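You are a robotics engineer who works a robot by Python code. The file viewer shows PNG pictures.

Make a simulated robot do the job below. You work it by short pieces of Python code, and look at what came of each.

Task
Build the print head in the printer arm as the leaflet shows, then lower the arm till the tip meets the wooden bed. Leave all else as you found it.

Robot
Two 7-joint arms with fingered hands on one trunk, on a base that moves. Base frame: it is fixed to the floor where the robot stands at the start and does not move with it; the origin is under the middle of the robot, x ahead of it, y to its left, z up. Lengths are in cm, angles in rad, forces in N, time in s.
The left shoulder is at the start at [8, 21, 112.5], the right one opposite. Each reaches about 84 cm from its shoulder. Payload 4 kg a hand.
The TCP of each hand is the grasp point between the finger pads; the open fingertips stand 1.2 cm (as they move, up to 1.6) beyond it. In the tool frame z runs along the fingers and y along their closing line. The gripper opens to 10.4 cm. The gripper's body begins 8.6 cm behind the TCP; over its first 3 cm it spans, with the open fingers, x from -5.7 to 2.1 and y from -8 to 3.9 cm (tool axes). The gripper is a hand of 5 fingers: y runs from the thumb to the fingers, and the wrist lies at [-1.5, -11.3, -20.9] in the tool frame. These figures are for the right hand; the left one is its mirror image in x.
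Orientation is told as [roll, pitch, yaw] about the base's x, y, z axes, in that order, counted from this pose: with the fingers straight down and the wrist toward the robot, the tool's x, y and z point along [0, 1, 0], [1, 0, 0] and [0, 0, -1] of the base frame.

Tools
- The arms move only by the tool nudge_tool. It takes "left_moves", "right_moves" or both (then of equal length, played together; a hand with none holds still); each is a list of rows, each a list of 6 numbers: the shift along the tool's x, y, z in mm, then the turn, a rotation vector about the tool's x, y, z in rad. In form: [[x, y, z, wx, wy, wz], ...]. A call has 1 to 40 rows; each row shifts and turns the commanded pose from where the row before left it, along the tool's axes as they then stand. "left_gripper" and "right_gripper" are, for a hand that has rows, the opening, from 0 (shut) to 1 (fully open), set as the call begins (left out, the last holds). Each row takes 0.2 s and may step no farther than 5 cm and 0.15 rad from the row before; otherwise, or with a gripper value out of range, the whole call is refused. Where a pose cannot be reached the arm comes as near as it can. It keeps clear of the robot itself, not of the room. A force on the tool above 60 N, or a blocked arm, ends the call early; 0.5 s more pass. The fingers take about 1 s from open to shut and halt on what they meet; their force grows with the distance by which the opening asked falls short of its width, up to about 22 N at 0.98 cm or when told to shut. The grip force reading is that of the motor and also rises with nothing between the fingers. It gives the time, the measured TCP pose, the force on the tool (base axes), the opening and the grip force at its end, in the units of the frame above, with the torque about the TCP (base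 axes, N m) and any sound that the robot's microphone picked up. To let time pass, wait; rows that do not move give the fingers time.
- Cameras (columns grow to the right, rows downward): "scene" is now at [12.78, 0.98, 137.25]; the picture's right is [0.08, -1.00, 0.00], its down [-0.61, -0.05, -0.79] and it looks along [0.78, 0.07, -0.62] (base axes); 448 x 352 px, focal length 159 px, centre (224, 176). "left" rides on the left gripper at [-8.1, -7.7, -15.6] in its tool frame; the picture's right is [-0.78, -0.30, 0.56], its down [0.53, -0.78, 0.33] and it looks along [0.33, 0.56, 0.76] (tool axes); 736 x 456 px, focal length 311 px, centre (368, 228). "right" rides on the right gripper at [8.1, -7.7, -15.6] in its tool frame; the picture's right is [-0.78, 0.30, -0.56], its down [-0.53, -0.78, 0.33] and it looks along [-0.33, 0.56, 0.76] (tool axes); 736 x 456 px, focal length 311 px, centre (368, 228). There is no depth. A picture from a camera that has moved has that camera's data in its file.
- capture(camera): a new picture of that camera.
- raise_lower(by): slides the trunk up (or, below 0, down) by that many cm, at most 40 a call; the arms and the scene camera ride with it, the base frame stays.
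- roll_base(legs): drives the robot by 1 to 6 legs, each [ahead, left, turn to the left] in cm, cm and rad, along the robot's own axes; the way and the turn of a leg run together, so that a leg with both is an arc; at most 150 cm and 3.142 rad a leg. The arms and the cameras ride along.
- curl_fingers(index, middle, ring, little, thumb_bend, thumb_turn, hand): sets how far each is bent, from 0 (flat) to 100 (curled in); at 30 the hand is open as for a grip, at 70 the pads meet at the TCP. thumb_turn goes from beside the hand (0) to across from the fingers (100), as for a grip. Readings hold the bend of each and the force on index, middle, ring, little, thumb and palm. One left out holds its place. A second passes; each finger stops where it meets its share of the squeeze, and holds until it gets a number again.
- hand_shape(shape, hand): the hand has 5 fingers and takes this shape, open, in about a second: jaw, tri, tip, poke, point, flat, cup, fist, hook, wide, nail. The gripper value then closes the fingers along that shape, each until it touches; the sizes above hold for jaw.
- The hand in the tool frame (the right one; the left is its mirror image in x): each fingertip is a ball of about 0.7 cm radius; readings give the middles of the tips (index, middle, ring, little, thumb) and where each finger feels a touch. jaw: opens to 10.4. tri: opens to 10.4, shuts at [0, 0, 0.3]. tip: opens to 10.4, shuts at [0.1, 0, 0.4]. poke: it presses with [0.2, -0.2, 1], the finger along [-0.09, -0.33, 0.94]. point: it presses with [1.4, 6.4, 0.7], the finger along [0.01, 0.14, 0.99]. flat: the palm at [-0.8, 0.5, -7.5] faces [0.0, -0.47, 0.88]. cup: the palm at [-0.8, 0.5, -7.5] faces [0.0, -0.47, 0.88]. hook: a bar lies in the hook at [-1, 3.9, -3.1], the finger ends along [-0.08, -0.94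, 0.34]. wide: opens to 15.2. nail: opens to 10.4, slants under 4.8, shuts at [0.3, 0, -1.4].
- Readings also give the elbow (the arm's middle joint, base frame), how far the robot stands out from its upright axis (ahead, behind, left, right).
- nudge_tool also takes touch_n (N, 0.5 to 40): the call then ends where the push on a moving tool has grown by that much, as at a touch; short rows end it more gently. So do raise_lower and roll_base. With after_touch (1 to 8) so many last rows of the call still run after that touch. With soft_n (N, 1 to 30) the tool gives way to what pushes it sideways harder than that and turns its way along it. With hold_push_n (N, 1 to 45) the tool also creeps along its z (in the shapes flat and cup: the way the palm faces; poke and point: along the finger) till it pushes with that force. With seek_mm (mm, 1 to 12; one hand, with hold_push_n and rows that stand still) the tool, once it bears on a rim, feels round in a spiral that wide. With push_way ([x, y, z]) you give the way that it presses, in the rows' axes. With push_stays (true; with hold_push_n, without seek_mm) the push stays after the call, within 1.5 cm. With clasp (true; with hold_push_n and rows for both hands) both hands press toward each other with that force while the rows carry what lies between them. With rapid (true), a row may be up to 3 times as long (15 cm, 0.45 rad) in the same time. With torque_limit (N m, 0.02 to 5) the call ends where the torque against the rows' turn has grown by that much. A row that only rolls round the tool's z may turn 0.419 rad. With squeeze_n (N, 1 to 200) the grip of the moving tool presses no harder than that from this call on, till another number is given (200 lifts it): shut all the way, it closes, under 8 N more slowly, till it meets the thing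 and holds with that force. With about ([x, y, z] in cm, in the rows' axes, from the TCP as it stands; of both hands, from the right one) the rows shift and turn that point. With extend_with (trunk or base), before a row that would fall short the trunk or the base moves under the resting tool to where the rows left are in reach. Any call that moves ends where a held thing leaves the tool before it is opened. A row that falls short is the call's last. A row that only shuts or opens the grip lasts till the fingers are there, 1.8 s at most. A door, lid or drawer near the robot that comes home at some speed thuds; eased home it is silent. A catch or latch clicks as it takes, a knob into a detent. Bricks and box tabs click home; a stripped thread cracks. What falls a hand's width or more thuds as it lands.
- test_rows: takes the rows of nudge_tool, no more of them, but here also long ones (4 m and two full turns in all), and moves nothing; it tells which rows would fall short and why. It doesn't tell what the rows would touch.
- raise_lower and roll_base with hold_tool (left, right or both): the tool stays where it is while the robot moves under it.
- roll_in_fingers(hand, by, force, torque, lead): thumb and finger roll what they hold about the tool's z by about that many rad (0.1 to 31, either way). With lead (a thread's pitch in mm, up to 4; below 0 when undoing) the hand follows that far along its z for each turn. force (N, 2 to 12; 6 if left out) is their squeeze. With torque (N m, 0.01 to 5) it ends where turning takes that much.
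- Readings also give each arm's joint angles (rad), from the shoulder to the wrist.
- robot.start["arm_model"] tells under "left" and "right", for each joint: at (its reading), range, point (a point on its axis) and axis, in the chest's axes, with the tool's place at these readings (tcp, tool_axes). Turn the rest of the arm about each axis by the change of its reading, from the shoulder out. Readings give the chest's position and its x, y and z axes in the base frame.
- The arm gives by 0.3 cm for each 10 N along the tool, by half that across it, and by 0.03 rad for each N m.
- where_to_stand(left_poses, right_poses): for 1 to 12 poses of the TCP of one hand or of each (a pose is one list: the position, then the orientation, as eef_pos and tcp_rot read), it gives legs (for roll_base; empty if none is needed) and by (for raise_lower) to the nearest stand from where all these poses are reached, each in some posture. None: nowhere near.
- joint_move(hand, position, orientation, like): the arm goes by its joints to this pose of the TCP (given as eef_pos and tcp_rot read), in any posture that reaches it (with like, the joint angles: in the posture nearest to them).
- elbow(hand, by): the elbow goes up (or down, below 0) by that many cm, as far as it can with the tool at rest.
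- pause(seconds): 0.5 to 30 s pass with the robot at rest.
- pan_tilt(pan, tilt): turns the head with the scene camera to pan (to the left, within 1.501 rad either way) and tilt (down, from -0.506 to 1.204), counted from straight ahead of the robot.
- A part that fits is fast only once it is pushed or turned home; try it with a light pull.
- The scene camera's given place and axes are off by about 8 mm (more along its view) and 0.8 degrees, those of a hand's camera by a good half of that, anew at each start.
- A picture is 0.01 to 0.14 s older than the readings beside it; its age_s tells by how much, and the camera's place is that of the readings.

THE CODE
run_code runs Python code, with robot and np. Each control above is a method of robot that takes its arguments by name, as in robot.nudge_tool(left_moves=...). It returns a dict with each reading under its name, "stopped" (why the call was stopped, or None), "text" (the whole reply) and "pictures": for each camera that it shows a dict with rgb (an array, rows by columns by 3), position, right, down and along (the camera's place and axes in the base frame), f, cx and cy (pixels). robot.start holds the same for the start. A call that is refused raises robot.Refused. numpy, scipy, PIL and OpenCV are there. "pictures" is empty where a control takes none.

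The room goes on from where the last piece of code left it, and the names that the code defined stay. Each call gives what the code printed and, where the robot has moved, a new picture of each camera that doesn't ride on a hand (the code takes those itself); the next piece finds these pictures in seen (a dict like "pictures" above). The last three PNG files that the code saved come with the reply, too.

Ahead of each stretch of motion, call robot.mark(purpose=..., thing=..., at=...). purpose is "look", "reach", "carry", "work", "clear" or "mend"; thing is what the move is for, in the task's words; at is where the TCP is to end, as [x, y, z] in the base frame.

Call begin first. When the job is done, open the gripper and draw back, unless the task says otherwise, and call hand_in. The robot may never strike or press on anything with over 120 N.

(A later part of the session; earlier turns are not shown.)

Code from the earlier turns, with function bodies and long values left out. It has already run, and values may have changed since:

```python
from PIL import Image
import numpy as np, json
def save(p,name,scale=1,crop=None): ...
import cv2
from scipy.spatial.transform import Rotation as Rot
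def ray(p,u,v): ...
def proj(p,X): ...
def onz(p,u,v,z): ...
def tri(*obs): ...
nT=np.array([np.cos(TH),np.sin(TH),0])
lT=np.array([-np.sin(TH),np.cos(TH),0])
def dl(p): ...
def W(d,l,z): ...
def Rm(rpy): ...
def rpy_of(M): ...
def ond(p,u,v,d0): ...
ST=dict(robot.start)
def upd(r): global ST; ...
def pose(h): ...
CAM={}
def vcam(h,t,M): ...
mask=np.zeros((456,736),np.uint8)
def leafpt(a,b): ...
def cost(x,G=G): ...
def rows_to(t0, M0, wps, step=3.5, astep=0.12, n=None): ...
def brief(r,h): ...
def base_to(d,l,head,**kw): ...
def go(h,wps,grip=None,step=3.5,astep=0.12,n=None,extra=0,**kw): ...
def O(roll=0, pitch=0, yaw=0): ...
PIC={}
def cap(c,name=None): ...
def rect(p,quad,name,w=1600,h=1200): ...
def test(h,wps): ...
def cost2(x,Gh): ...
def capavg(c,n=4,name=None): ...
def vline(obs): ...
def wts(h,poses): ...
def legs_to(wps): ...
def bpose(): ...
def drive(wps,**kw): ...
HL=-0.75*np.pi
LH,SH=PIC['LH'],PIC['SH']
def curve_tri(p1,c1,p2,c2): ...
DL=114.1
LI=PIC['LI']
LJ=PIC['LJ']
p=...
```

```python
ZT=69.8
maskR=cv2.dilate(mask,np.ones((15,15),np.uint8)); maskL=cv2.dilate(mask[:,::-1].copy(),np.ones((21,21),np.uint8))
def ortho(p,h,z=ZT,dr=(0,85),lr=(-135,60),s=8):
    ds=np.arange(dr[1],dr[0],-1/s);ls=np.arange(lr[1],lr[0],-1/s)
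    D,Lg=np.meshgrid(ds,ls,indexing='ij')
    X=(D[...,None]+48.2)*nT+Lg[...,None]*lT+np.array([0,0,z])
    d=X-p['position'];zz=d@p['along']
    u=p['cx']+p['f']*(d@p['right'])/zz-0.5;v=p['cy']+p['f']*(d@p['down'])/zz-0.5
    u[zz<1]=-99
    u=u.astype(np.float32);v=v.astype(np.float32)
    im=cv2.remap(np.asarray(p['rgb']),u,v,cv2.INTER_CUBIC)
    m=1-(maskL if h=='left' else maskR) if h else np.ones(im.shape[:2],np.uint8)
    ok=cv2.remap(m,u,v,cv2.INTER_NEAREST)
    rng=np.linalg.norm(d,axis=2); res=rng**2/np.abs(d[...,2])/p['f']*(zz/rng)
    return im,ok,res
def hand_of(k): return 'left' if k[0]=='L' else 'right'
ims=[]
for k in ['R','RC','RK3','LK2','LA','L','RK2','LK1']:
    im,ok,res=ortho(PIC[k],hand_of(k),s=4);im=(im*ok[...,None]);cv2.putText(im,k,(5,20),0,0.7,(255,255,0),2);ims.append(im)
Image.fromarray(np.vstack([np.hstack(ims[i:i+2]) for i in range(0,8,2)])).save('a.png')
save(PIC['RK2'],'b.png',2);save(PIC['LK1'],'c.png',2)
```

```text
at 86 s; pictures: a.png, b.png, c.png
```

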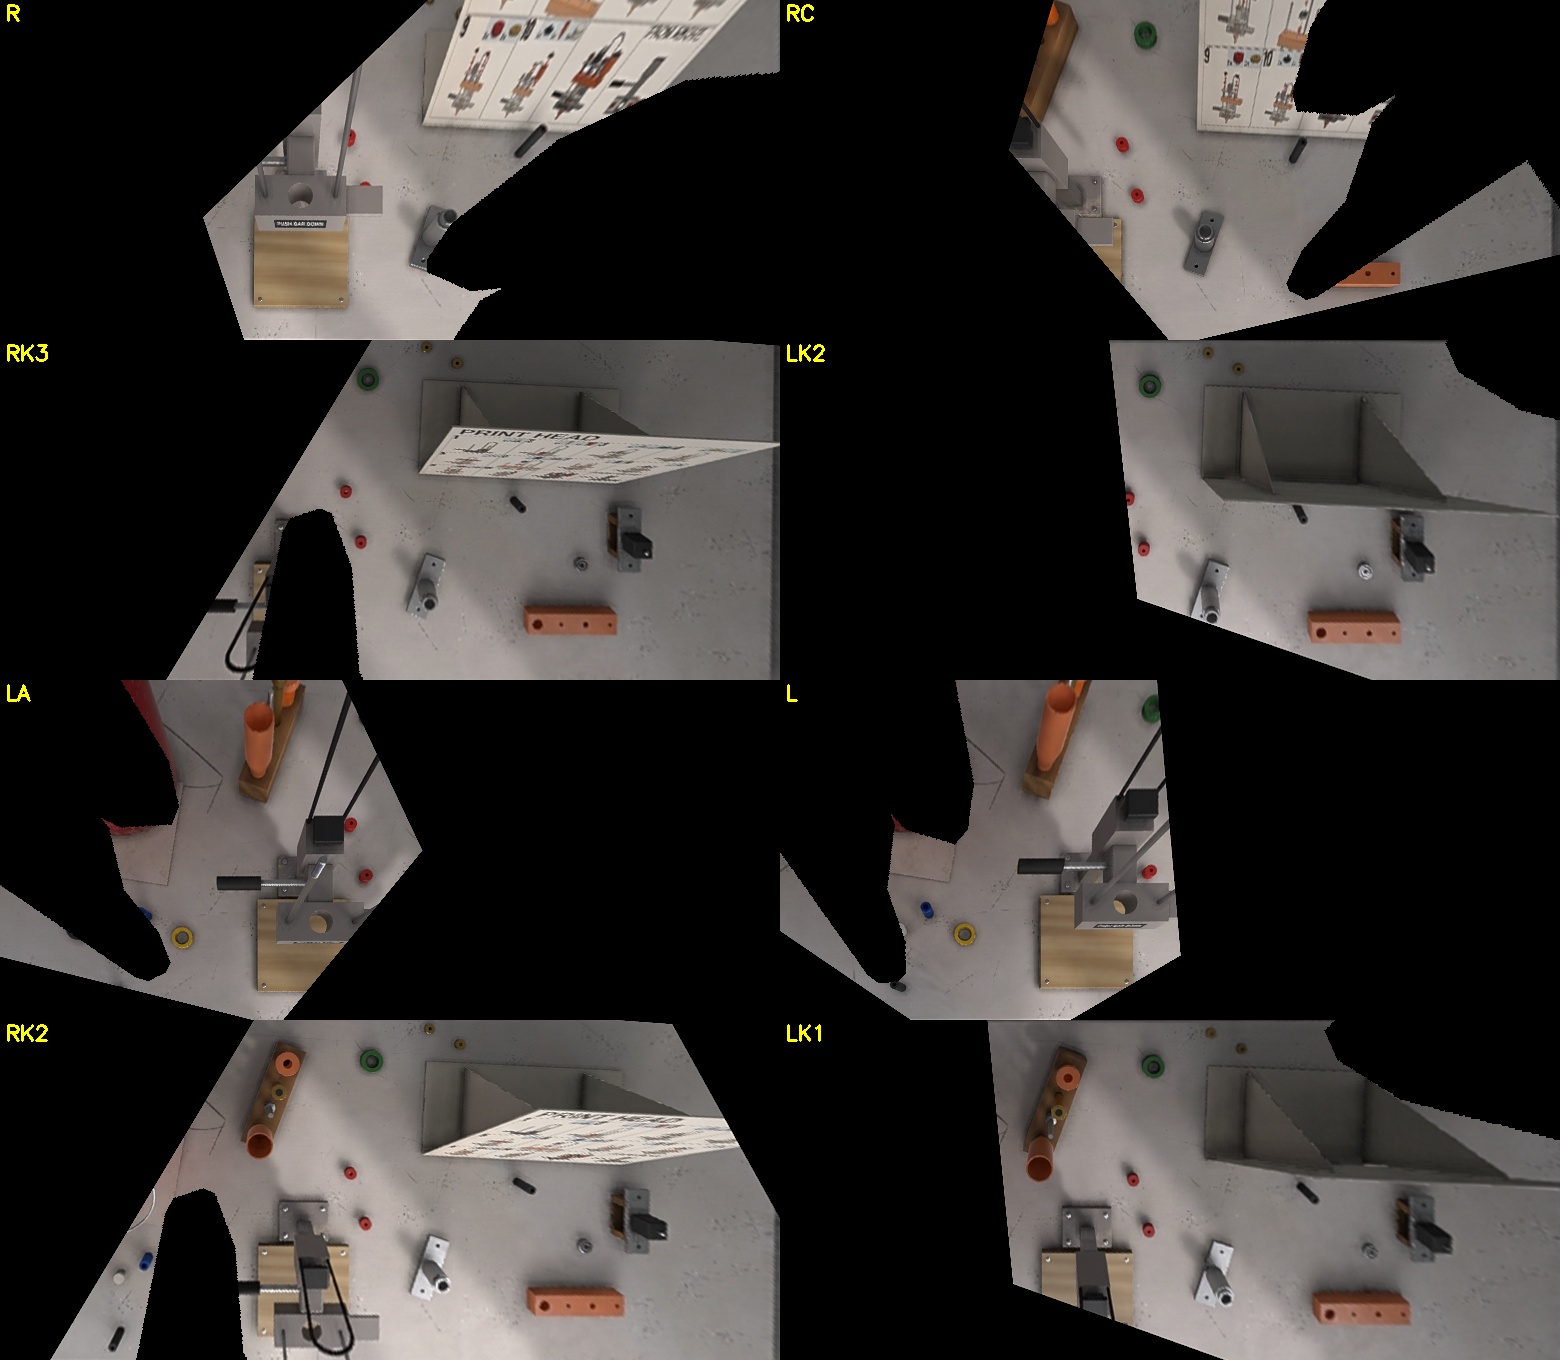

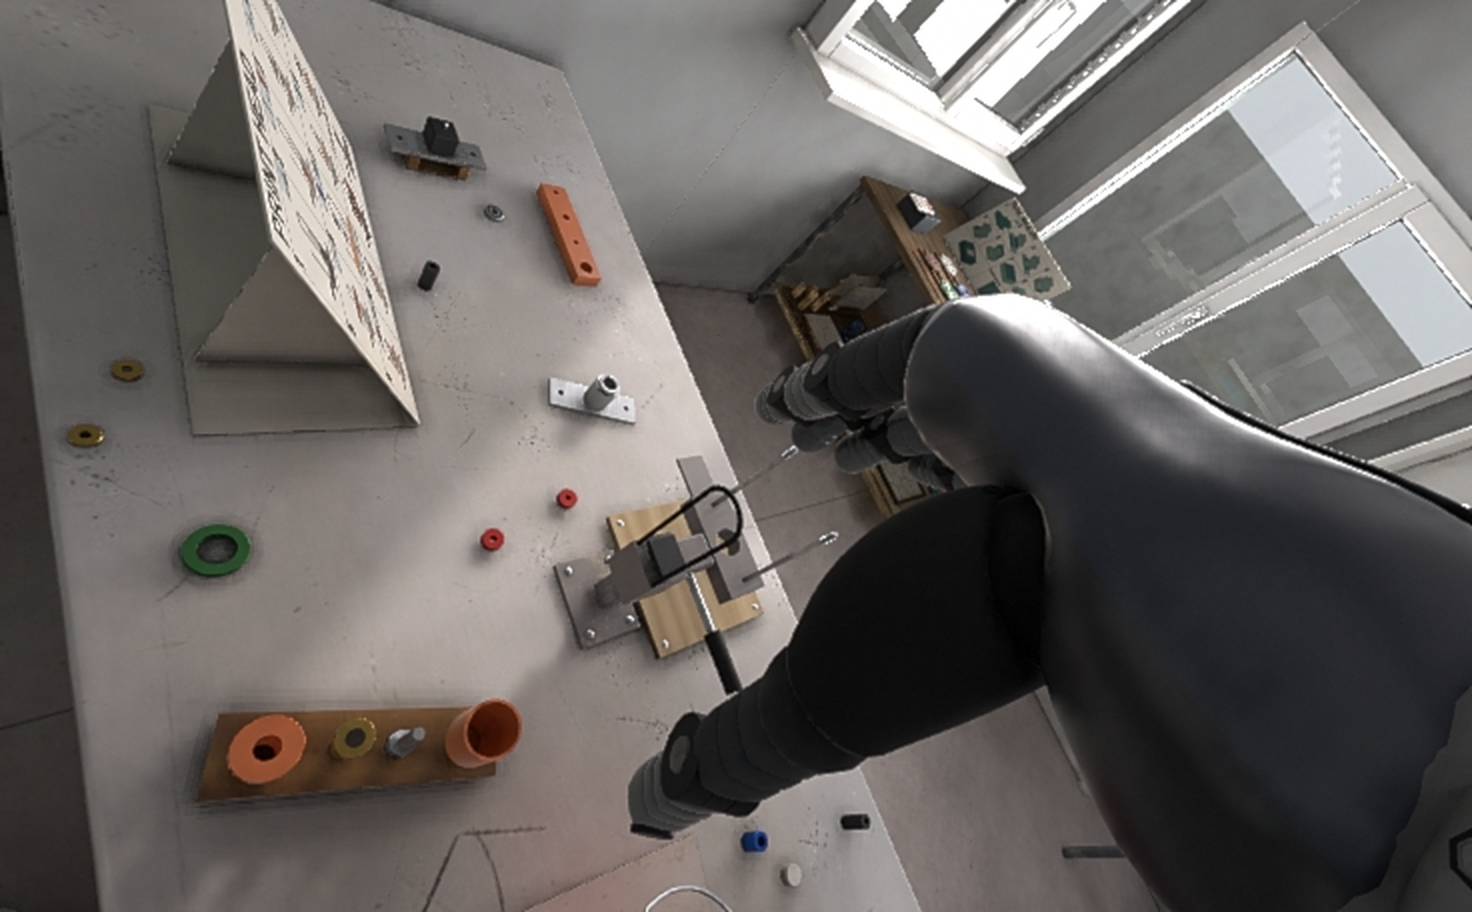

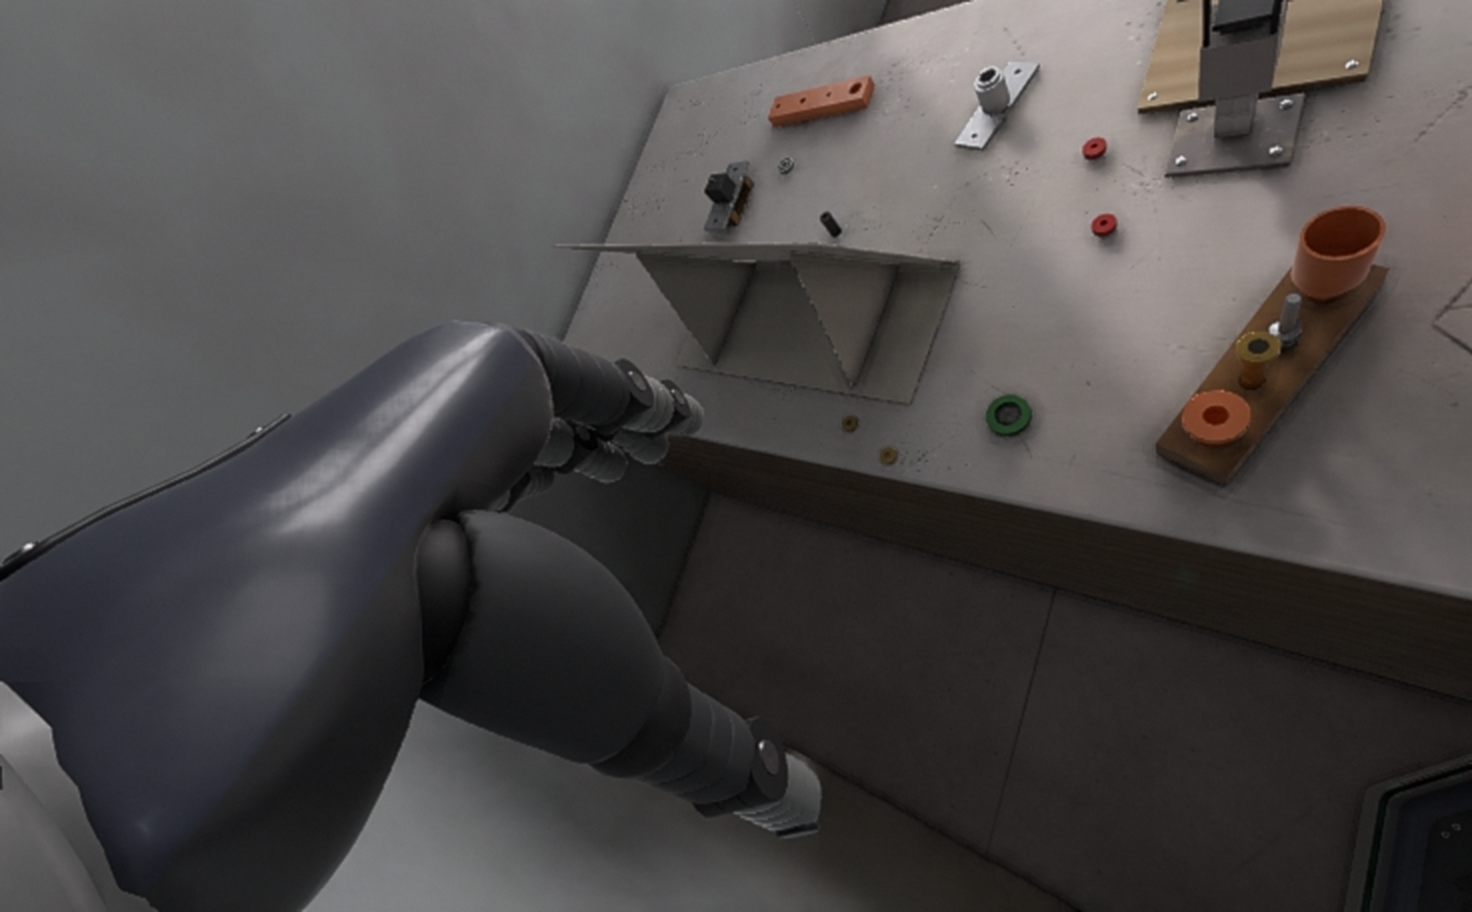

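```python
from scipy.optimize import least_squares
from scipy.sparse import lil_matrix
PIC['L']['tcp']=(np.array(robot.start['left_eef_pos']),Rm(robot.start['left_tcp_rot']))
PIC['R']['tcp']=(np.array(robot.start['right_eef_pos']),Rm(robot.start['right_tcp_rot']))
F2={
'red1':dict(RC=(368,228),RK3=(565,768),LK2=(1463,193),RK2=(493,538),LK1=(1103,223),LA=(1148,134),LJ=(744,238)),
'red2':dict(RC=(321,332),RK3=(637,697),LK2=(1431,95),RK2=(568,497),LK1=(1094,146),LA=(1325,185),L=(1108,52),LJ=(751,184)),
'bhF':dict(RC=(490,505),RK3=(622,565),LK2=(1228,89),RK2=(560,393),LK1=(975,136)),
'bhN':dict(RC=(367,601),RK3=(688,569),RK2=(626,408),LK1=(1019,72),R=(734,396)),
'btop':dict(RC=(455,520),RK3=(675,555),LK2=(1262,12),RK2=(608,384),LK1=(989,75),R=(779,330)),
'oC':dict(RC=(803,826),RK3=(617,351),LK2=(967,55),LK3=(1186,9),RK2=(566,217),LK1=(802,100)),
'oE':dict(RC=(851,848),RK3=(607,323),LK2=(932,63),LK3=(1135,20),RK2=(556,192)),
'oM':dict(RK3=(629,380),LK2=(1004,47),RK2=(576,242),LK1=(829,94)),
'oS':dict(RK3=(641,408),LK2=(1043,37),RK2=(586,267),LK1=(855,87)),
'w1':dict(RK3=(126,735),LK2=(1145,491),RK2=(86,435),LK1=(888,455)),
'w2':dict(RK3=(169,638),LK2=(1079,447),LK3=(1446,508),RK2=(127,369),LK1=(849,423)),
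'green':dict(RK3=(272,854),LK2=(1337,444),RK2=(215,549),LK1=(1008,413),RC=(541,155)),
'lTL':dict(RA=(545,1),RC=(790,8),RK3=(357,601),RK2=(274,243),LK2=(1182,208),LK1=(817,243)),
'lTR':dict(R=(1193,66),RB=(693,165),RK3=(250,68),LK2=(704,221),LK3=(941,209),LK1=(555,245)),
'lBL':dict(RA=(184,503),RC=(557,326),R=(736,149),RK3=(481,637),RK2=(419,423),LK2=(1226,245),LK1=(959,262)),
'sp2':dict(RA=(532,743),RK3=(490,445),LK3=(1313,169),LK2=(1024,190)),
'bFL':dict(L=(1222,428),R=(174,350),LA=(1238,726),RK2=(756,607)),
'bBL':dict(L=(988,313),LA=(1045,464),RK2=(666,644),LK1=(1353,64)),
'bBR':dict(RC=(176,348),RK2=(621,523),LK1=(1153,96)),
'bFR':dict(L=(1443,187),R=(512,435)),
'cBR':dict(RC=(215,229),RK2=(569,570),LK1=(1181,160),RK3=(668,864)),
'cBL':dict(LA=(1028,329),RK2=(591,634),LK1=(1276,150)),
'cFL':dict(LA=(1078,390),L=(990,250),RK2=(631,619),LK1=(1287,103)),
'blue':dict(L=(780,578),LA=(743,657),RK2=(760,842)),
'rodL':dict(L=(1074,207),R=(319,76),LA=(1157,461),RK2=(746,579)),
'rodR':dict(L=(1213,45),R=(541,178),LA=(1424,320),RK2=(713,505)),
'sleeve':dict(RK2=(266,748),LK1=(1215,415),LJ=(746,361),RA=(86,139)),
'noz':dict(RK2=(356,738),LK1=(1258,346),LJ=(756,318),LA=(811,89),L=(694,108)),
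'aug':dict(RK2=(418,735),LK1=(1293,300),LJ=(773,289),LA=(812,121)),
'hop':dict(RK2=(493,729),LK1=(1343,233),LJ=(795,247),LA=(811,163),L=(714,149)),
'bear':dict(RK3=(544,357),LK2=(946,131),LK3=(1163,102),RK2=(494,212),LK1=(786,164)),
'mshaft':dict(RK3=(498,273),LK2=(861,147),LK3=(1061,120),RK2=(446,124)),
'mhF':dict(RK3=(447,290),LK2=(860,199),RK2=(400,138)),
'mhN':dict(RK3=(521,295),LK2=(881,137),RK2=(472,154),LK3=(1075,111)),
}
FE={n:{k:(u/2,v/2) for k,(u,v) in o.items()} for n,o in F2.items()}
NOM={'left':np.array([-8.12,-7.72,-15.52]),'right':np.array([8.12,-7.72,-15.58])}
# mean reported mount
for h in ('left','right'):
    ts=[];Rs=[]
    for k,p in PIC.items():
        if 'tcp' in p and hand_of(k)==h:
            t,M=p['tcp'];ts.append(M.T@(p['position']-t));Rs.append(M.T@np.array([p['right'],p['down'],p['along']]).T)
    CAM[h]=dict(t=np.mean(ts,0),R=Rot.from_matrix(Rs).mean().as_matrix());print(h,CAM[h]['t'],np.std(ts,0))
HE={'left':np.zeros(6),'right':np.zeros(6)}
DP={}
def campose(k,he=None,dp=None,w=0.0):
    p=PIC[k];h=hand_of(k);he=HE[h] if he is None else he
    A=np.array([p['right'],p['down'],p['along']]).T;c=np.array(p['position'],float)
    U,_,Vt=np.linalg.svd(A);A=U@Vt
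    if w:
        t,M=p['tcp'];c=c*(1-w)+w*(t+M@CAM[h]['t']);A=Rot.from_rotvec(w*Rot.from_matrix(M@CAM[h]['R']@A.T).as_rotvec()).as_matrix()@A
    c=c+A@he[:3];A=A@Rot.from_rotvec(he[3:]).as_matrix()
    if dp is not None: c=c+dp[:3];A=Rot.from_rotvec(dp[3:]).as_matrix()@A
    return c,A
def cc(k,w=0.0,usedp=True):
    c,A=campose(k,dp=DP.get(k) if usedp else None,w=w);p=PIC[k]
    return dict(position=c,right=A[:,0],down=A[:,1],along=A[:,2],f=p['f'],cx=p['cx'],cy=p['cy'],rgb=p['rgb'])
PT={}
def BA(w=0.0,sp=0.05,sr=0.0007,spx=0.5,verbose=True,extra=None):
    names=[n for n in FE if len(FE[n])>=2];keys=sorted({k for n in names for k in FE[n]})
    X0=[tri(*[(cc(k,usedp=False),*FE[n][k]) for k in FE[n]])[0] for n in names]
    x0=np.r_[HE['left'],HE['right'],np.zeros(6*len(keys)),np.ravel(X0)]
    base={k:campose(k,np.zeros(6),None,w) for k in keys}
    ki=np.array([keys.index(k) for n in names for k in FE[n]]);ni=np.array([i for i,n in enumerate(names) for k in FE[n]])
    uv=np.array([FE[n][k] for n in names for k in FE[n]])
    hi=np.array([0 if hand_of(k)=='left' else 1 for k in keys]);C0=np.array([base[k][0] for k in keys]);A0=np.array([base[k][1] for k in keys])
    def f(x,raw=False):
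        he=x[:12].reshape(2,6);dp=x[12:12+6*len(keys)].reshape(-1,6);X=x[12+6*len(keys):].reshape(-1,3)
        C=C0+np.einsum('kij,kj->ki',A0,he[hi,:3])+dp[:,:3]
        A=Rot.from_rotvec(dp[:,3:]).as_matrix()@A0@Rot.from_rotvec(he[hi,3:]).as_matrix()
        q=np.einsum('nji,nj->ni',A[ki],X[ni]-C[ki]);e=310.9*q[:,:2]/q[:,2:]+[368,228]-uv
        if raw: return e
        en=np.linalg.norm(e,axis=1,keepdims=True)/spx;wt=np.sqrt(np.where(en<2,1,2*(2*en-2)/np.maximum(en,1e-9)**2))
        out=[(e*wt/spx).ravel(),(he/[.3,.3,.3,.006,.006,.006]).ravel(),(dp/[sp,sp,sp,sr,sr,sr]).ravel()]
        if extra: out.append(extra(he,dict(zip(names,X))))
        return np.concatenate(out)
    s=least_squares(f,x0,x_scale='jac',max_nfev=30);x=s.x;e=f(x,True)
    HE['left'],HE['right']=x[:6].copy(),x[6:12].copy()
    for i,k in enumerate(keys): DP[k]=x[12+6*i:18+6*i].copy()
    for i,n in enumerate(names): PT[n]=x[12+6*len(keys)+3*i:][:3].copy()
    cov=np.linalg.inv(s.jac.T@s.jac);sd=np.sqrt(np.diag(cov))
    print('cost',round(s.cost,1),'rms',np.sqrt((e**2).mean()).round(3),'n',len(e))
    if verbose:
        print('L',HE['left'].round(4).tolist(),sd[:6].round(4).tolist());print('R',HE['right'].round(4).tolist(),sd[6:12].round(4).tolist())
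        print('outliers',[(names[ni[j]],keys[ki[j]],e[j].round(1).tolist()) for j in range(len(e)) if np.linalg.norm(e[j])>1.3])
for w in (0,0.5,1): BA(w,1e-3,1e-5,verbose=False)
BA(0.0)
for n in PT: print(n,dl(PT[n]))
```

```text
left [ -8.13  -7.76 -15.46] [0.13 0.1  0.09]
right [  8.15  -7.69 -15.62] [0.12 0.08 0.08]
cost 308.8 rms 2.335 n 156
cost 302.8 rms 2.305 n 156
cost 343.2 rms 2.297 n 156
cost 252.9 rms 2.296 n 156
L [0.3573, -0.1368, 0.4171, -0.0036, 0.0057, 0.0039] [0.126, 0.1162, 0.1253, 0.0012, 0.0011, 0.0011]
R [-0.2292, 0.3306, 1.1698, 0.0031, 0.0022, -0.0049] [0.103, 0.1132, 0.1172, 0.001, 0.0011, 0.001]
outliers [('btop', 'R', [1.4, -1.1]), ('lTL', 'RK2', [-0.8, -1.9]), ('cBR', 'RK3', [-13.0, -38.0])]
red1 [ 47.13 -26.88  71.91]
red2 [ 34.96 -30.51  71.94]
bhF [ 29.53 -48.19  71.15]
bhN [ 18.53 -44.5   71.24]
btop [ 24.08 -46.26  76.48]
oC [ 16.46 -84.1   72.91]
oE [ 16.42 -89.88  72.95]
oM [ 16.49 -78.28  72.93]
oS [ 16.67 -72.54  73.27]
w1 [ 82.13 -46.28  70.62]
w2 [ 78.38 -53.67  70.91]
green [ 74.27 -32.    71.2 ]
lTL [ 70.06 -45.28 102.94]
lTR [ 67.85 -93.16 102.99]
lBL [ 51.54 -44.58  70.95]
sp2 [ 44.78 -67.81  75.  ]
bFL [ 8.9  -6.06 71.79]
bBL [27.85 -6.13 71.57]
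bBR [ 27.91 -25.24  71.68]
bFR [  8.9  -25.01  71.73]
cBR [ 38.35 -20.22  71.46]
cBL [ 38.38 -11.17  71.53]
cFL [ 31.74 -11.14  71.34]
blue [25.82 22.3  73.1 ]
rodL [20.5  -9.78 84.18]
rodR [ 20.42 -21.4   84.19]
sleeve [ 74.05 -11.06  77.3 ]
noz [68.32 -8.92 81.18]
aug [63.72 -7.14 81.7 ]
hop [57.56 -4.85 82.89]
bear [ 29.45 -84.15  71.18]
mshaft [ 37.03 -93.62  78.71]
mhF [ 42.56 -94.28  73.31]
mhN [ 31.34 -93.84  73.95]
at 86 s; pictures: none, as the robot has not moved
```

```python
FE['cBL']['RK3']=FE['cBR'].pop('RK3')
for w in (0,0.5,1): BA(w,1e-3,1e-5,verbose=False)
BA(0.3)
from PIL import ImageDraw
def tcam(h):
    he=HE[h];A=CAM[h]['R'];c=CAM[h]['t']+A@he[:3];A=A@Rot.from_rotvec(he[3:]).as_matrix()
    return dict(position=c,right=A[:,0],down=A[:,1],along=A[:,2],f=310.9,cx=368,cy=228)
def show(rgb,name,scale=4,crop=None,pts=(),circ=(),lines=(),gamma=1.0,grid=0):
    a=np.asarray(rgb).astype(np.float32)
    if gamma!=1: a=255*(a/255)**gamma
    im=Image.fromarray(a.clip(0,255).astype(np.uint8));x0,y0=0,0
    if crop is not None: crop=[int(c) for c in crop];im=im.crop(crop);x0,y0=crop[:2]
    im=im.resize((int(im.width*scale),int(im.height*scale)),Image.BICUBIC);dr=ImageDraw.Draw(im)
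    T=lambda q:((q[0]-x0)*scale,(q[1]-y0)*scale)
    for q in pts:
        u,v=T(q);col=q[2] if len(q)>2 else 'lime';dr.line([u-6,v,u+6,v],fill=col);dr.line([u,v-6,u,v+6],fill=col)
    for q in circ:
        u,v=T(q);r=q[2]*scale;dr.ellipse([u-r,v-r,u+r,v+r],outline='cyan')
    for ln in lines:
        col='lime'
        if isinstance(ln,tuple): ln,col=ln
        dr.line([T(q) for q in ln],fill=col)
    if name: im.save(name)
    return im
for h,k,crop,nm in (('right','RK2',(300,160,500,430),'a.png'),('left','LK1',(240,160,440,430),'b.png')):
    tips=np.array(ST[h+'_fingertips']);c=tcam(h);uv=proj(c,tips);z=(tips-c['position'])@c['along']
    c0=dict(c,position=CAM[h]['t'],right=CAM[h]['R'][:,0],down=CAM[h]['R'][:,1],along=CAM[h]['R'][:,2])
    show(PIC[k]['rgb'],nm,4,crop,pts=[(*q,'red') for q in proj(c0,tips)]+list(uv),circ=[(*q,0.7*311/zz) for q,zz in zip(uv,z)],gamma=0.7)
```

```text
cost 150.2 rms 0.474 n 156
cost 146.3 rms 0.468 n 156
cost 190.2 rms 0.564 n 156
cost 88.4 rms 0.329 n 156
L [0.3196, -0.0687, 0.4626, -0.0035, 0.0062, 0.0042] [0.126, 0.1156, 0.1253, 0.0012, 0.0011, 0.0011]
R [-0.2324, 0.3551, 1.1846, 0.0027, 0.0018, -0.0047] [0.1028, 0.1129, 0.1169, 0.001, 0.0011, 0.001]
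outliers [('btop', 'R', [1.4, -1.1]), ('lTL', 'RK2', [-1.0, -1.8])]
at 86 s; pictures: a.png, b.png
```

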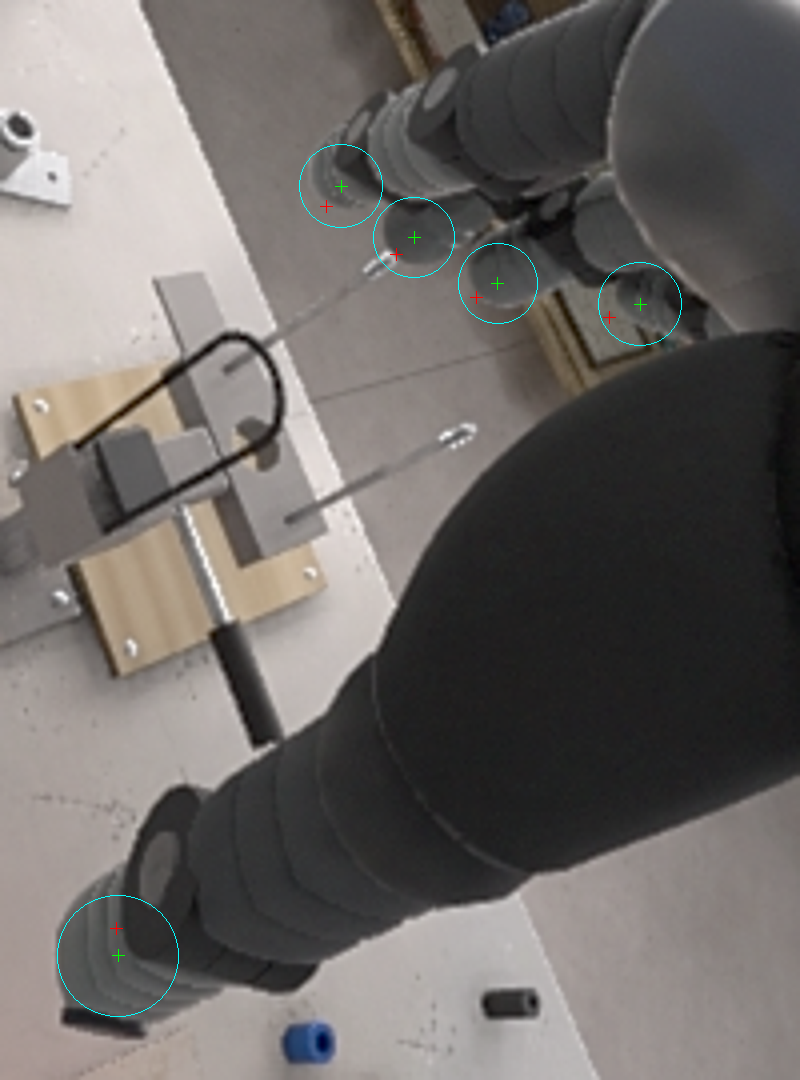

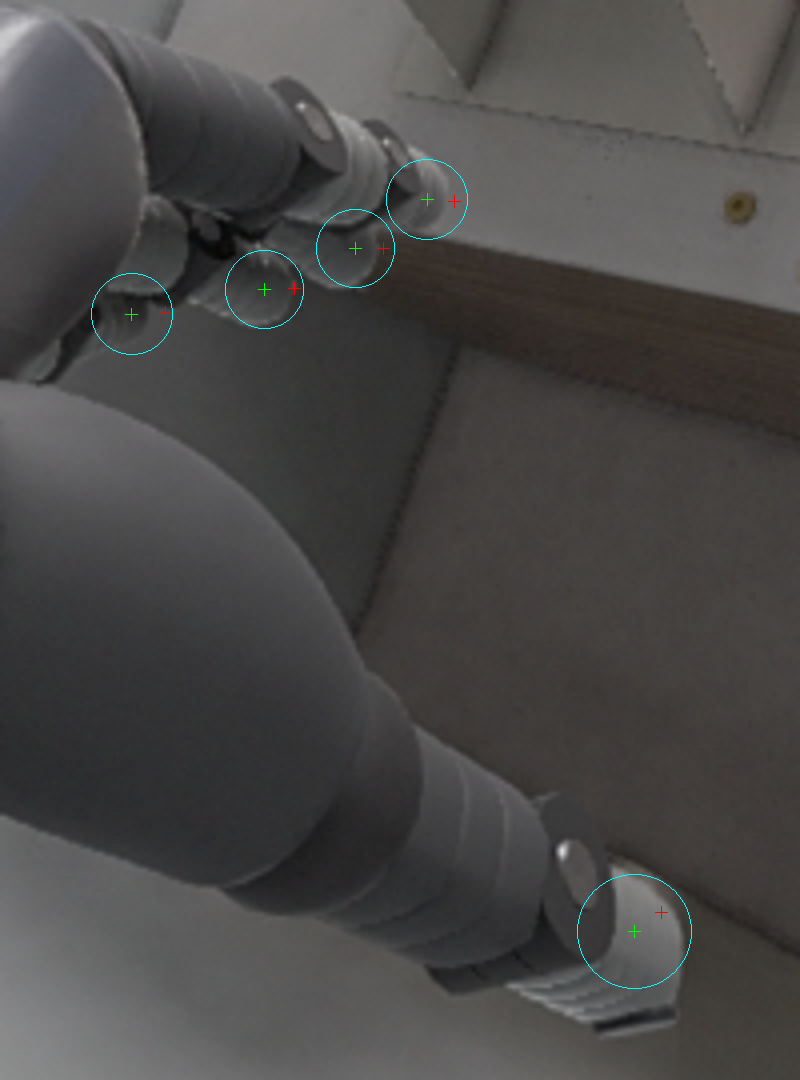

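```python
def circ3(c,r,n=40):
    a=np.linspace(0,2*np.pi,n+1);return np.asarray(c)+r*np.c_[np.cos(a),np.sin(a),0*a]
AM=robot.start['arm_model']
def fk(h,q):
    m=AM[h];P=np.array(m['point']);A=np.array(m['axis']);A/=np.linalg.norm(A,axis=1,keepdims=True)
    Rr=np.eye(3);t=np.zeros(3);pts=[]
    for i in range(7):
        pts.append(Rr@P[i]+t)
        Ri=Rot.from_rotvec(A[i]*(q[i]-m['at'][i])).as_matrix()
        t=Rr@(P[i]-Ri@P[i])+t;Rr=Rr@Ri
    C=np.array(ST['chest axes']).T;c=np.array(ST['chest position'])
    return c+C@(Rr@np.array(m['tcp'])+t),C@Rr@np.array(m['tool_axes']).T,np.array(pts)@C.T+c
t,M,pts=fk('right',ST['right_joint angles']);print(t,ST['right_eef_pos'],rpy_of(M),ST['right_tcp_rot'],pts[3],ST['right_elbow'])
def iks(h,t,M,dz=0,n=24,seed=0):
    rng=np.random.default_rng(seed);lo,hi=np.array(AM[h]['range']).T;out=[]
    for i in range(n):
        q0=rng.uniform(lo,hi)*0.7+0.15*(lo+hi)
        def f(q):
            a,B,_=fk(h,q);return np.r_[a+[0,0,dz]-t,20*Rot.from_matrix(B@M.T).as_rotvec(),0.003*(q-q0)]
        s=least_squares(f,q0,bounds=(lo,hi),max_nfev=60)
        if np.linalg.norm(s.fun[:6])<0.1: out.append((float(np.min(np.minimum(s.x-lo,hi-s.x))),s.x,dl(fk(h,s.x)[2][3]+[0,0,dz])))
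    out.sort(key=lambda a:-a[0]);return out
for nm,t,M in (('w1',W(82.1,-46.3,72),O(0,0,-1.4)),('w1b',W(82.1,-46.3,72),O(0,0,-1.9)),('w2',W(78.4,-53.7,72),O(0,0,-1.35)),('put',W(42,-37,72),O(0,0,-2.6))):
    print(nm)
    for m,q,e in iks('right',t,M,-30,10)[:3]: print('  ',round(m,2),q,e)
p=cc('RK3');
show(p['rgb'],'a.png',8,(30,295,170,456),lines=[proj(p,circ3(PT['w1'],1.2)),proj(p,circ3(PT['w2'],1.2)),proj(p,circ3(PT['green'],2.6)),proj(p,circ3(PT['green'],1.5))],gamma=0.7)
print(dl(onz(p,75/2,720/2,70.3)),dl(onz(p,243/2,707/2,70.6)),dl(onz(p,243/2,608/2,70.6)))
```

```text
[121.7    7.68 136.12] [121.82, 7.35, 136.02] [-0.   -0.15 -1.99] [-0.005, -0.146, -1.991] [146.71  12.35 135.03] [146.71, 12.52, 135.03]
w1
   0.66 [ 0.12  0.1  -0.39  1.78  0.43 -1.35 -0.66] [ 92.12 -10.69  82.25]
   0.65 [-0.    0.09 -0.26  1.78  0.43 -1.36 -0.67] [ 92.48 -10.89  82.24]
   0.65 [-0.01  0.09 -0.25  1.78  0.43 -1.36 -0.67] [ 92.49 -10.9   82.24]
w1b
   0.7 [ 0.79 -0.   -1.22  1.87  0.02 -1.22 -0.03] [94.17 -8.73 82.29]
   0.7 [ 0.21 -0.   -0.63  1.87  0.02 -1.22 -0.03] [94.17 -8.73 82.29]
   0.7 [-1.16 -0.    0.73  1.87  0.02 -1.22 -0.03] [94.17 -8.73 82.29]
w2
   0.82 [ 0.58  1.07 -1.75  1.45  1.11 -0.71 -0.05] [ 67.12 -14.3   98.29]
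   0.71 [ 0.02  0.39 -0.37  1.45  0.53 -1.29 -0.65] [ 86.01 -16.75  83.81]
   0.69 [-0.12  0.37 -0.17  1.45  0.48 -1.32 -0.71] [ 87.63 -17.59  83.63]
put
   0.98 [ 0.02  0.75  0.7   1.01 -0.21 -1.03 -0.41] [ 80.4  -25.04  89.36]
   0.98 [ 0.71  0.76 -0.71  1.01  0.38 -0.99  0.15] [ 73.91 -10.77  89.46]
   0.98 [-0.17  0.98  1.32  1.01 -0.54 -0.93 -0.71] [ 80.85 -31.93  95.22]
[ 85.02 -48.8   70.3 ] [ 74.23 -45.43  70.6 ] [ 72.68 -54.95  70.6 ]
at 86 s; pictures: a.png
```

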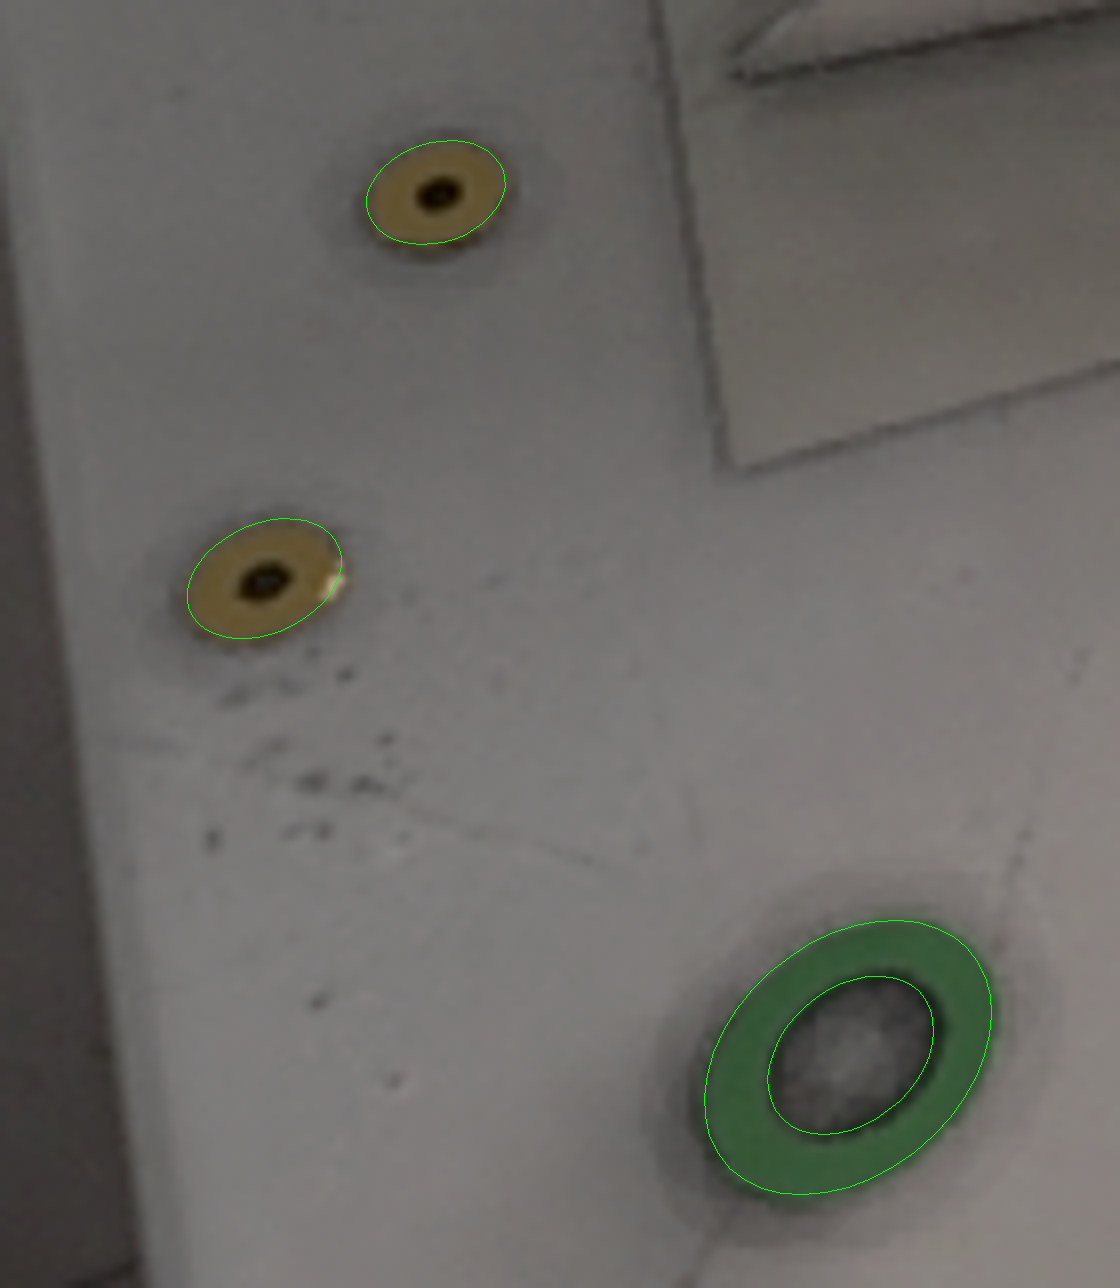

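```python
def arm(h): print('  q',ST[h+'_joint angles'],'elbow',dl(ST[h+'_elbow']),'chest z',ST['chest position'][2],'tips',ST[h+'_fingertips'],'ff',ST[h+'_finger forces'])
robot.mark(purpose='reach',thing='brass washer',at=list(W(82.1,-46.3,72)))
upd(robot.hand_shape(shape='nail',hand='right'))
r=go('right',[(W(82.1,-45,113),O(0,0,-1.55))],grip=0.33);arm('right')
upd(robot.pan_tilt(pan=-0.1,tilt=1.0))
```

```text
right stop: None | dlz [ 82.19 -45.23 113.  ] rot [-0.004, 0.002, -1.551] F [0.2, -0.7, 0.5] M [-0.02, 0.01, 0.04] open 3.49 grip 0.1 t 89.4
   right joints allow a turn about the tool's z of : [1.92, -1.745]
  q [-1.374, 1.124, 1.669, 2.049, -0.485, -1.606, -1.424] elbow [110.33 -31.83 129.6 ] chest z 142.3 tips [[0.2, 2.38, -1.41], [-0.88, -0.47, -4.77], [-2.47, -0.68, -5.54], [-3.64, -0.88, -6.23], [0.29, -2.55, -1.53]] ff [0.0, 0.0, 0.0, 0.0, 0.1, 0.0]
at 91 s; pictures: scene
```

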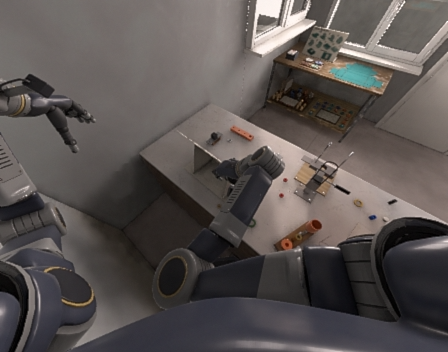

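```python
r=upd(robot.raise_lower(by=-32));brief(r,'right');arm('right');print(dl(ST['left_eef_pos']))
p=cap('right','RW1');save(p,'r.png',2)
```

```text
right stop: None | dlz [ 82.17 -45.17  81.13] rot [0.0, 0.001, -1.553] F [-0.1, -0.7, 0.4] M [-0.01, -0.03, 0.01] open 3.5 grip 0.0 t 95.3
  q [-1.37, 1.138, 1.669, 2.049, -0.496, -1.606, -1.429] elbow [110.39 -31.81  98.  ] chest z 110.1 tips [[0.2, 2.38, -1.41], [-0.88, -0.47, -4.77], [-2.47, -0.68, -5.54], [-3.64, -0.88, -6.23], [0.29, -2.55, -1.53]] ff [0.0, 0.1, 0.0, 0.0, 0.0, 0.0]
[104.29 -79.24 102.5 ]
at 95 s; pictures: scene, r.png
```

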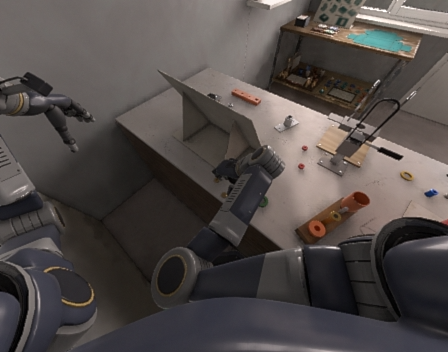

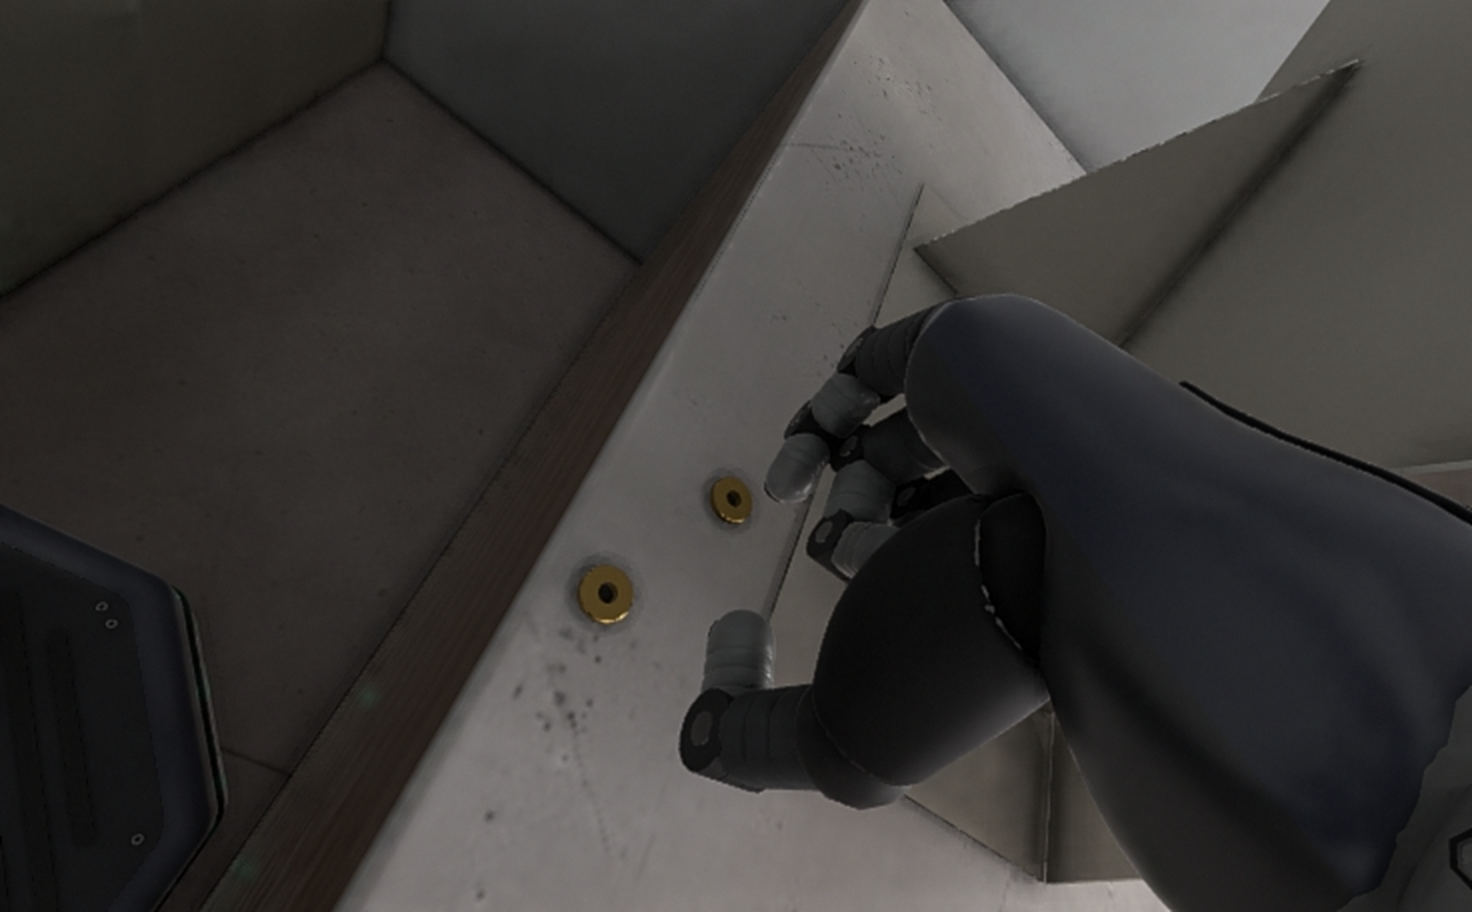

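```python
def addf(k,**kw):
    for n,(u,v) in kw.items(): FE.setdefault(n,{})[k]=(u/2,v/2)
addf('RW1',w1=(608,593),w2=(733,498))
BA(0.3);print(dl(PT['w1']),dl(PT['w2']))
def mid(h):
    f=np.array(ST[h+'_fingertips']);return (f[0]+f[4])/2
M=O(0,0,-1.55);m=mid('right')
tg=PT['w1']-M@np.array([m[0],m[1],0]);tg[2]=70.7
r=go('right',[(tg+[0,0,3],M),(tg,M)],step=2.5);arm('right')
p=cap('right','RW2');show(p['rgb'],'r.png',5,(290,190,480,380),gamma=0.7)
```

```text
cost 89.0 rms 0.327 n 158
L [0.3375, -0.0414, 0.4767, -0.0036, 0.0061, 0.0042] [0.1245, 0.1119, 0.1237, 0.0011, 0.001, 0.0011]
R [-0.2364, 0.4097, 1.1968, 0.003, 0.0016, -0.0045] [0.0988, 0.0967, 0.1154, 0.001, 0.001, 0.0009]
outliers [('btop', 'R', [1.4, -1.1]), ('lTL', 'RK2', [-1.0, -1.9])]
[ 82.18 -46.27  70.54] [ 78.43 -53.7   70.73]
right stop: None | dlz [ 82.16 -46.19  70.56] rot [-0.002, 0.001, -1.553] F [0.1, 0.5, 0.0] M [-0.02, 0.0, -0.04] open 3.5 grip 0.1 t 97.5
   right joints allow a turn about the tool's z of : [0.698, -1.92]
  q [-1.417, 0.974, 1.915, 1.836, -0.251, -1.349, -1.487] elbow [109.66 -29.83  93.79] chest z 110.15 tips [[0.2, 2.38, -1.41], [-0.88, -0.47, -4.77], [-2.47, -0.68, -5.54], [-3.64, -0.88, -6.23], [0.29, -2.55, -1.53]] ff [0.0, 0.0, 0.0, 0.0, 0.0, 0.0]
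at 98 s; pictures: scene, r.png
```

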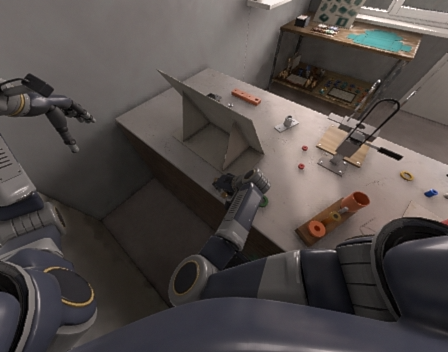

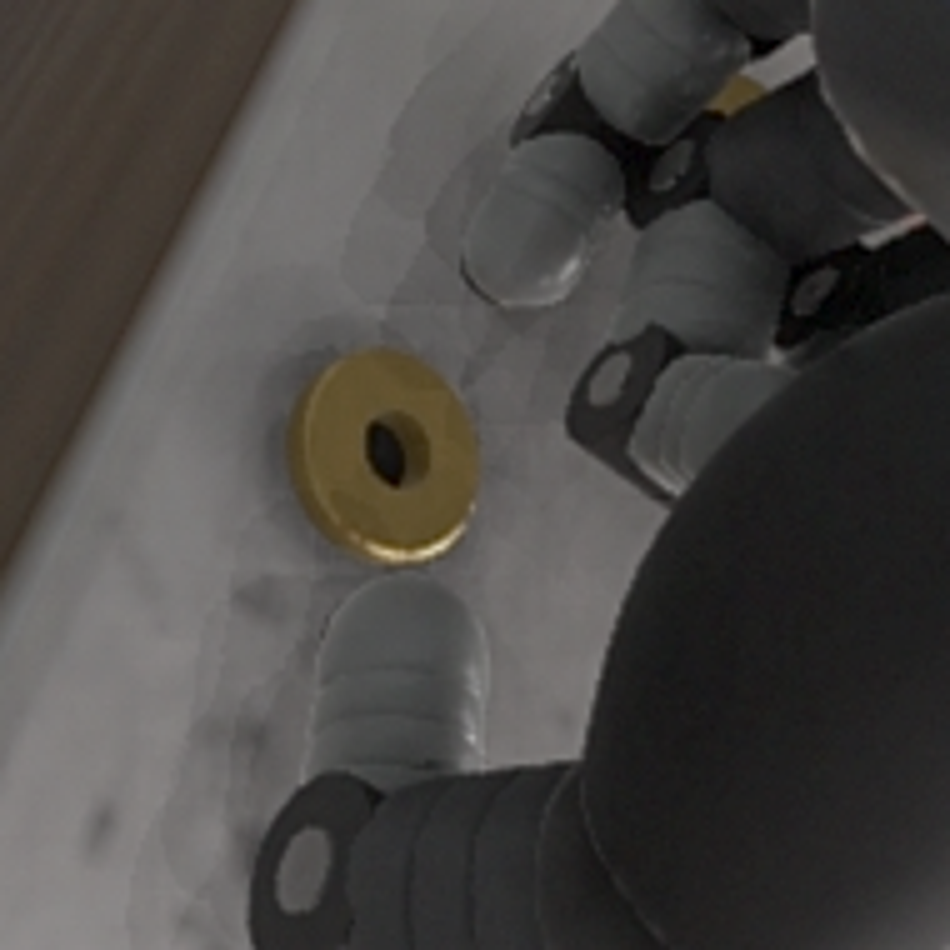

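```python
def addc(k,crop,scale,**kw):
    for n,(u,v) in kw.items(): FE.setdefault(n,{})[k]=(crop[0]+u/scale,crop[1]+v/scale)
addc('RW2',(290,190),5,w1=(397,449))
BA(0.3);print(dl(PT['w1']))
def tcp_of(k):
    # TCP pose that goes with the adjusted camera pose
    h=hand_of(k);c=cc(k,0.3);tc=tcam(h)
    A=np.array([c['right'],c['down'],c['along']]).T;B=np.array([tc['right'],tc['down'],tc['along']]).T
    M=A@B.T;return c['position']-M@tc['position'],M
def intool(k,X): t,M=tcp_of(k);return M.T@(X-t)
print(intool('RW2',PT['w1']),dl(tcp_of('RW2')[0]))
```

```text
cost 90.2 rms 0.326 n 159
L [0.3546, -0.0221, 0.4891, -0.0035, 0.0059, 0.0043] [0.124, 0.1112, 0.1234, 0.0011, 0.001, 0.0011]
R [-0.2457, 0.46, 1.2103, 0.0033, 0.0016, -0.0042] [0.0985, 0.0913, 0.1151, 0.001, 0.001, 0.0009]
outliers [('btop', 'R', [1.4, -1.1]), ('lTL', 'RK2', [-1.1, -1.9])]
[ 82.2  -46.29  70.51]
[0.08 0.2  0.02] [ 82.11 -46.09  70.53]
at 98 s; pictures: none, as the robot has not moved
```

```python
Z=[0,0,0,0,0,0]
def nudge(h,rows,grip=None,**kw):
    a={h+'_moves':[[float(x) for x in r] for r in rows]}
    if grip is not None: a[h+'_gripper']=grip
    r=upd(robot.nudge_tool(**a,**kw)); brief(r,h); return r
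r=nudge('right',[[-1.7,2.5,4,0,0,0],Z,Z,Z],hold_push_n=3);arm('right')
print(r['text'][-400:])
```

```text
right stop: None | dlz [ 81.77 -46.38  69.66] rot [-0.002, 0.001, -1.553] F [0.2, -0.5, -0.1] M [-0.01, 0.02, 0.02] open 3.5 grip 0.0 t 98.7
   left_mean force : [-0.12, -0.15, -0.28]
   right_mean force : [-0.03, -0.4, 0.06]
   right joints allow a turn about the tool's z of : [0.698, -2.094]
  q [-1.408, 0.96, 1.92, 1.806, -0.237, -1.33, -1.491] elbow [109.86 -29.76  93.61] chest z 110.15 tips [[0.2, 2.38, -1.41], [-0.88, -0.47, -4.77], [-2.47, -0.68, -5.54], [-3.64, -0.88, -6.23], [0.29, -2.55, -1.53]] ff [0.0, 0.1, 0.0, 0.1, 0.0, 0.0]
, -1.491]
right_elbow: [158.47, 27.48, 93.61]
right joints allow a turn about the tool's z of: [0.698, -2.094]
trunk travel left (down, up): [-47.8, 36.2]
robot x, y, heading: [158.84, 38.73, -1.999]
stands out: [56.7, 27.0, 48.4, 29.0]
chest position: [158.82, 38.17, 110.15]
chest axes: [[-0.4127, -0.9108, -0.0022], [0.9109, -0.4127, -0.0015], [0.0005, -0.0026, 1.0]]
head pan, tilt: [-0.098, 1.0]
at 99 s; pictures: scene
```

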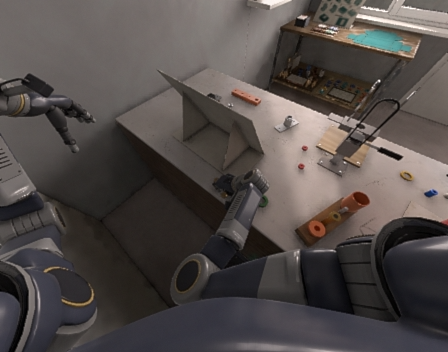

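```python
r=nudge('right',[Z]*4,hold_push_n=3);arm('right')
p=cap('right','RW3');show(p['rgb'],'r.png',5,(290,190,480,380),gamma=0.7)
```

```text
right stop: None | dlz [ 81.86 -46.34  69.39] rot [-0.002, 0.001, -1.553] F [-0.3, 0.4, 0.5] M [0.01, -0.03, 0.0] open 3.5 grip 0.1 t 99.9
   left_mean force : [-0.03, -0.11, 0.04]
   right_mean force : [-0.04, -0.26, 0.41]
   right_touch : [[0.62, 1.98, -0.75], None, None, None, None]
   right joints allow a turn about the tool's z of : [0.698, -2.094]
  q [-1.408, 0.953, 1.927, 1.796, -0.229, -1.321, -1.492] elbow [109.52 -29.29  93.25] chest z 110.24 tips [[0.2, 2.38, -1.41], [-0.88, -0.47, -4.77], [-2.47, -0.68, -5.54], [-3.64, -0.88, -6.23], [0.29, -2.55, -1.53]] ff [1.2, 0.0, 0.0, 0.1, 0.0, 0.0]
at 100 s; pictures: scene, r.png
```

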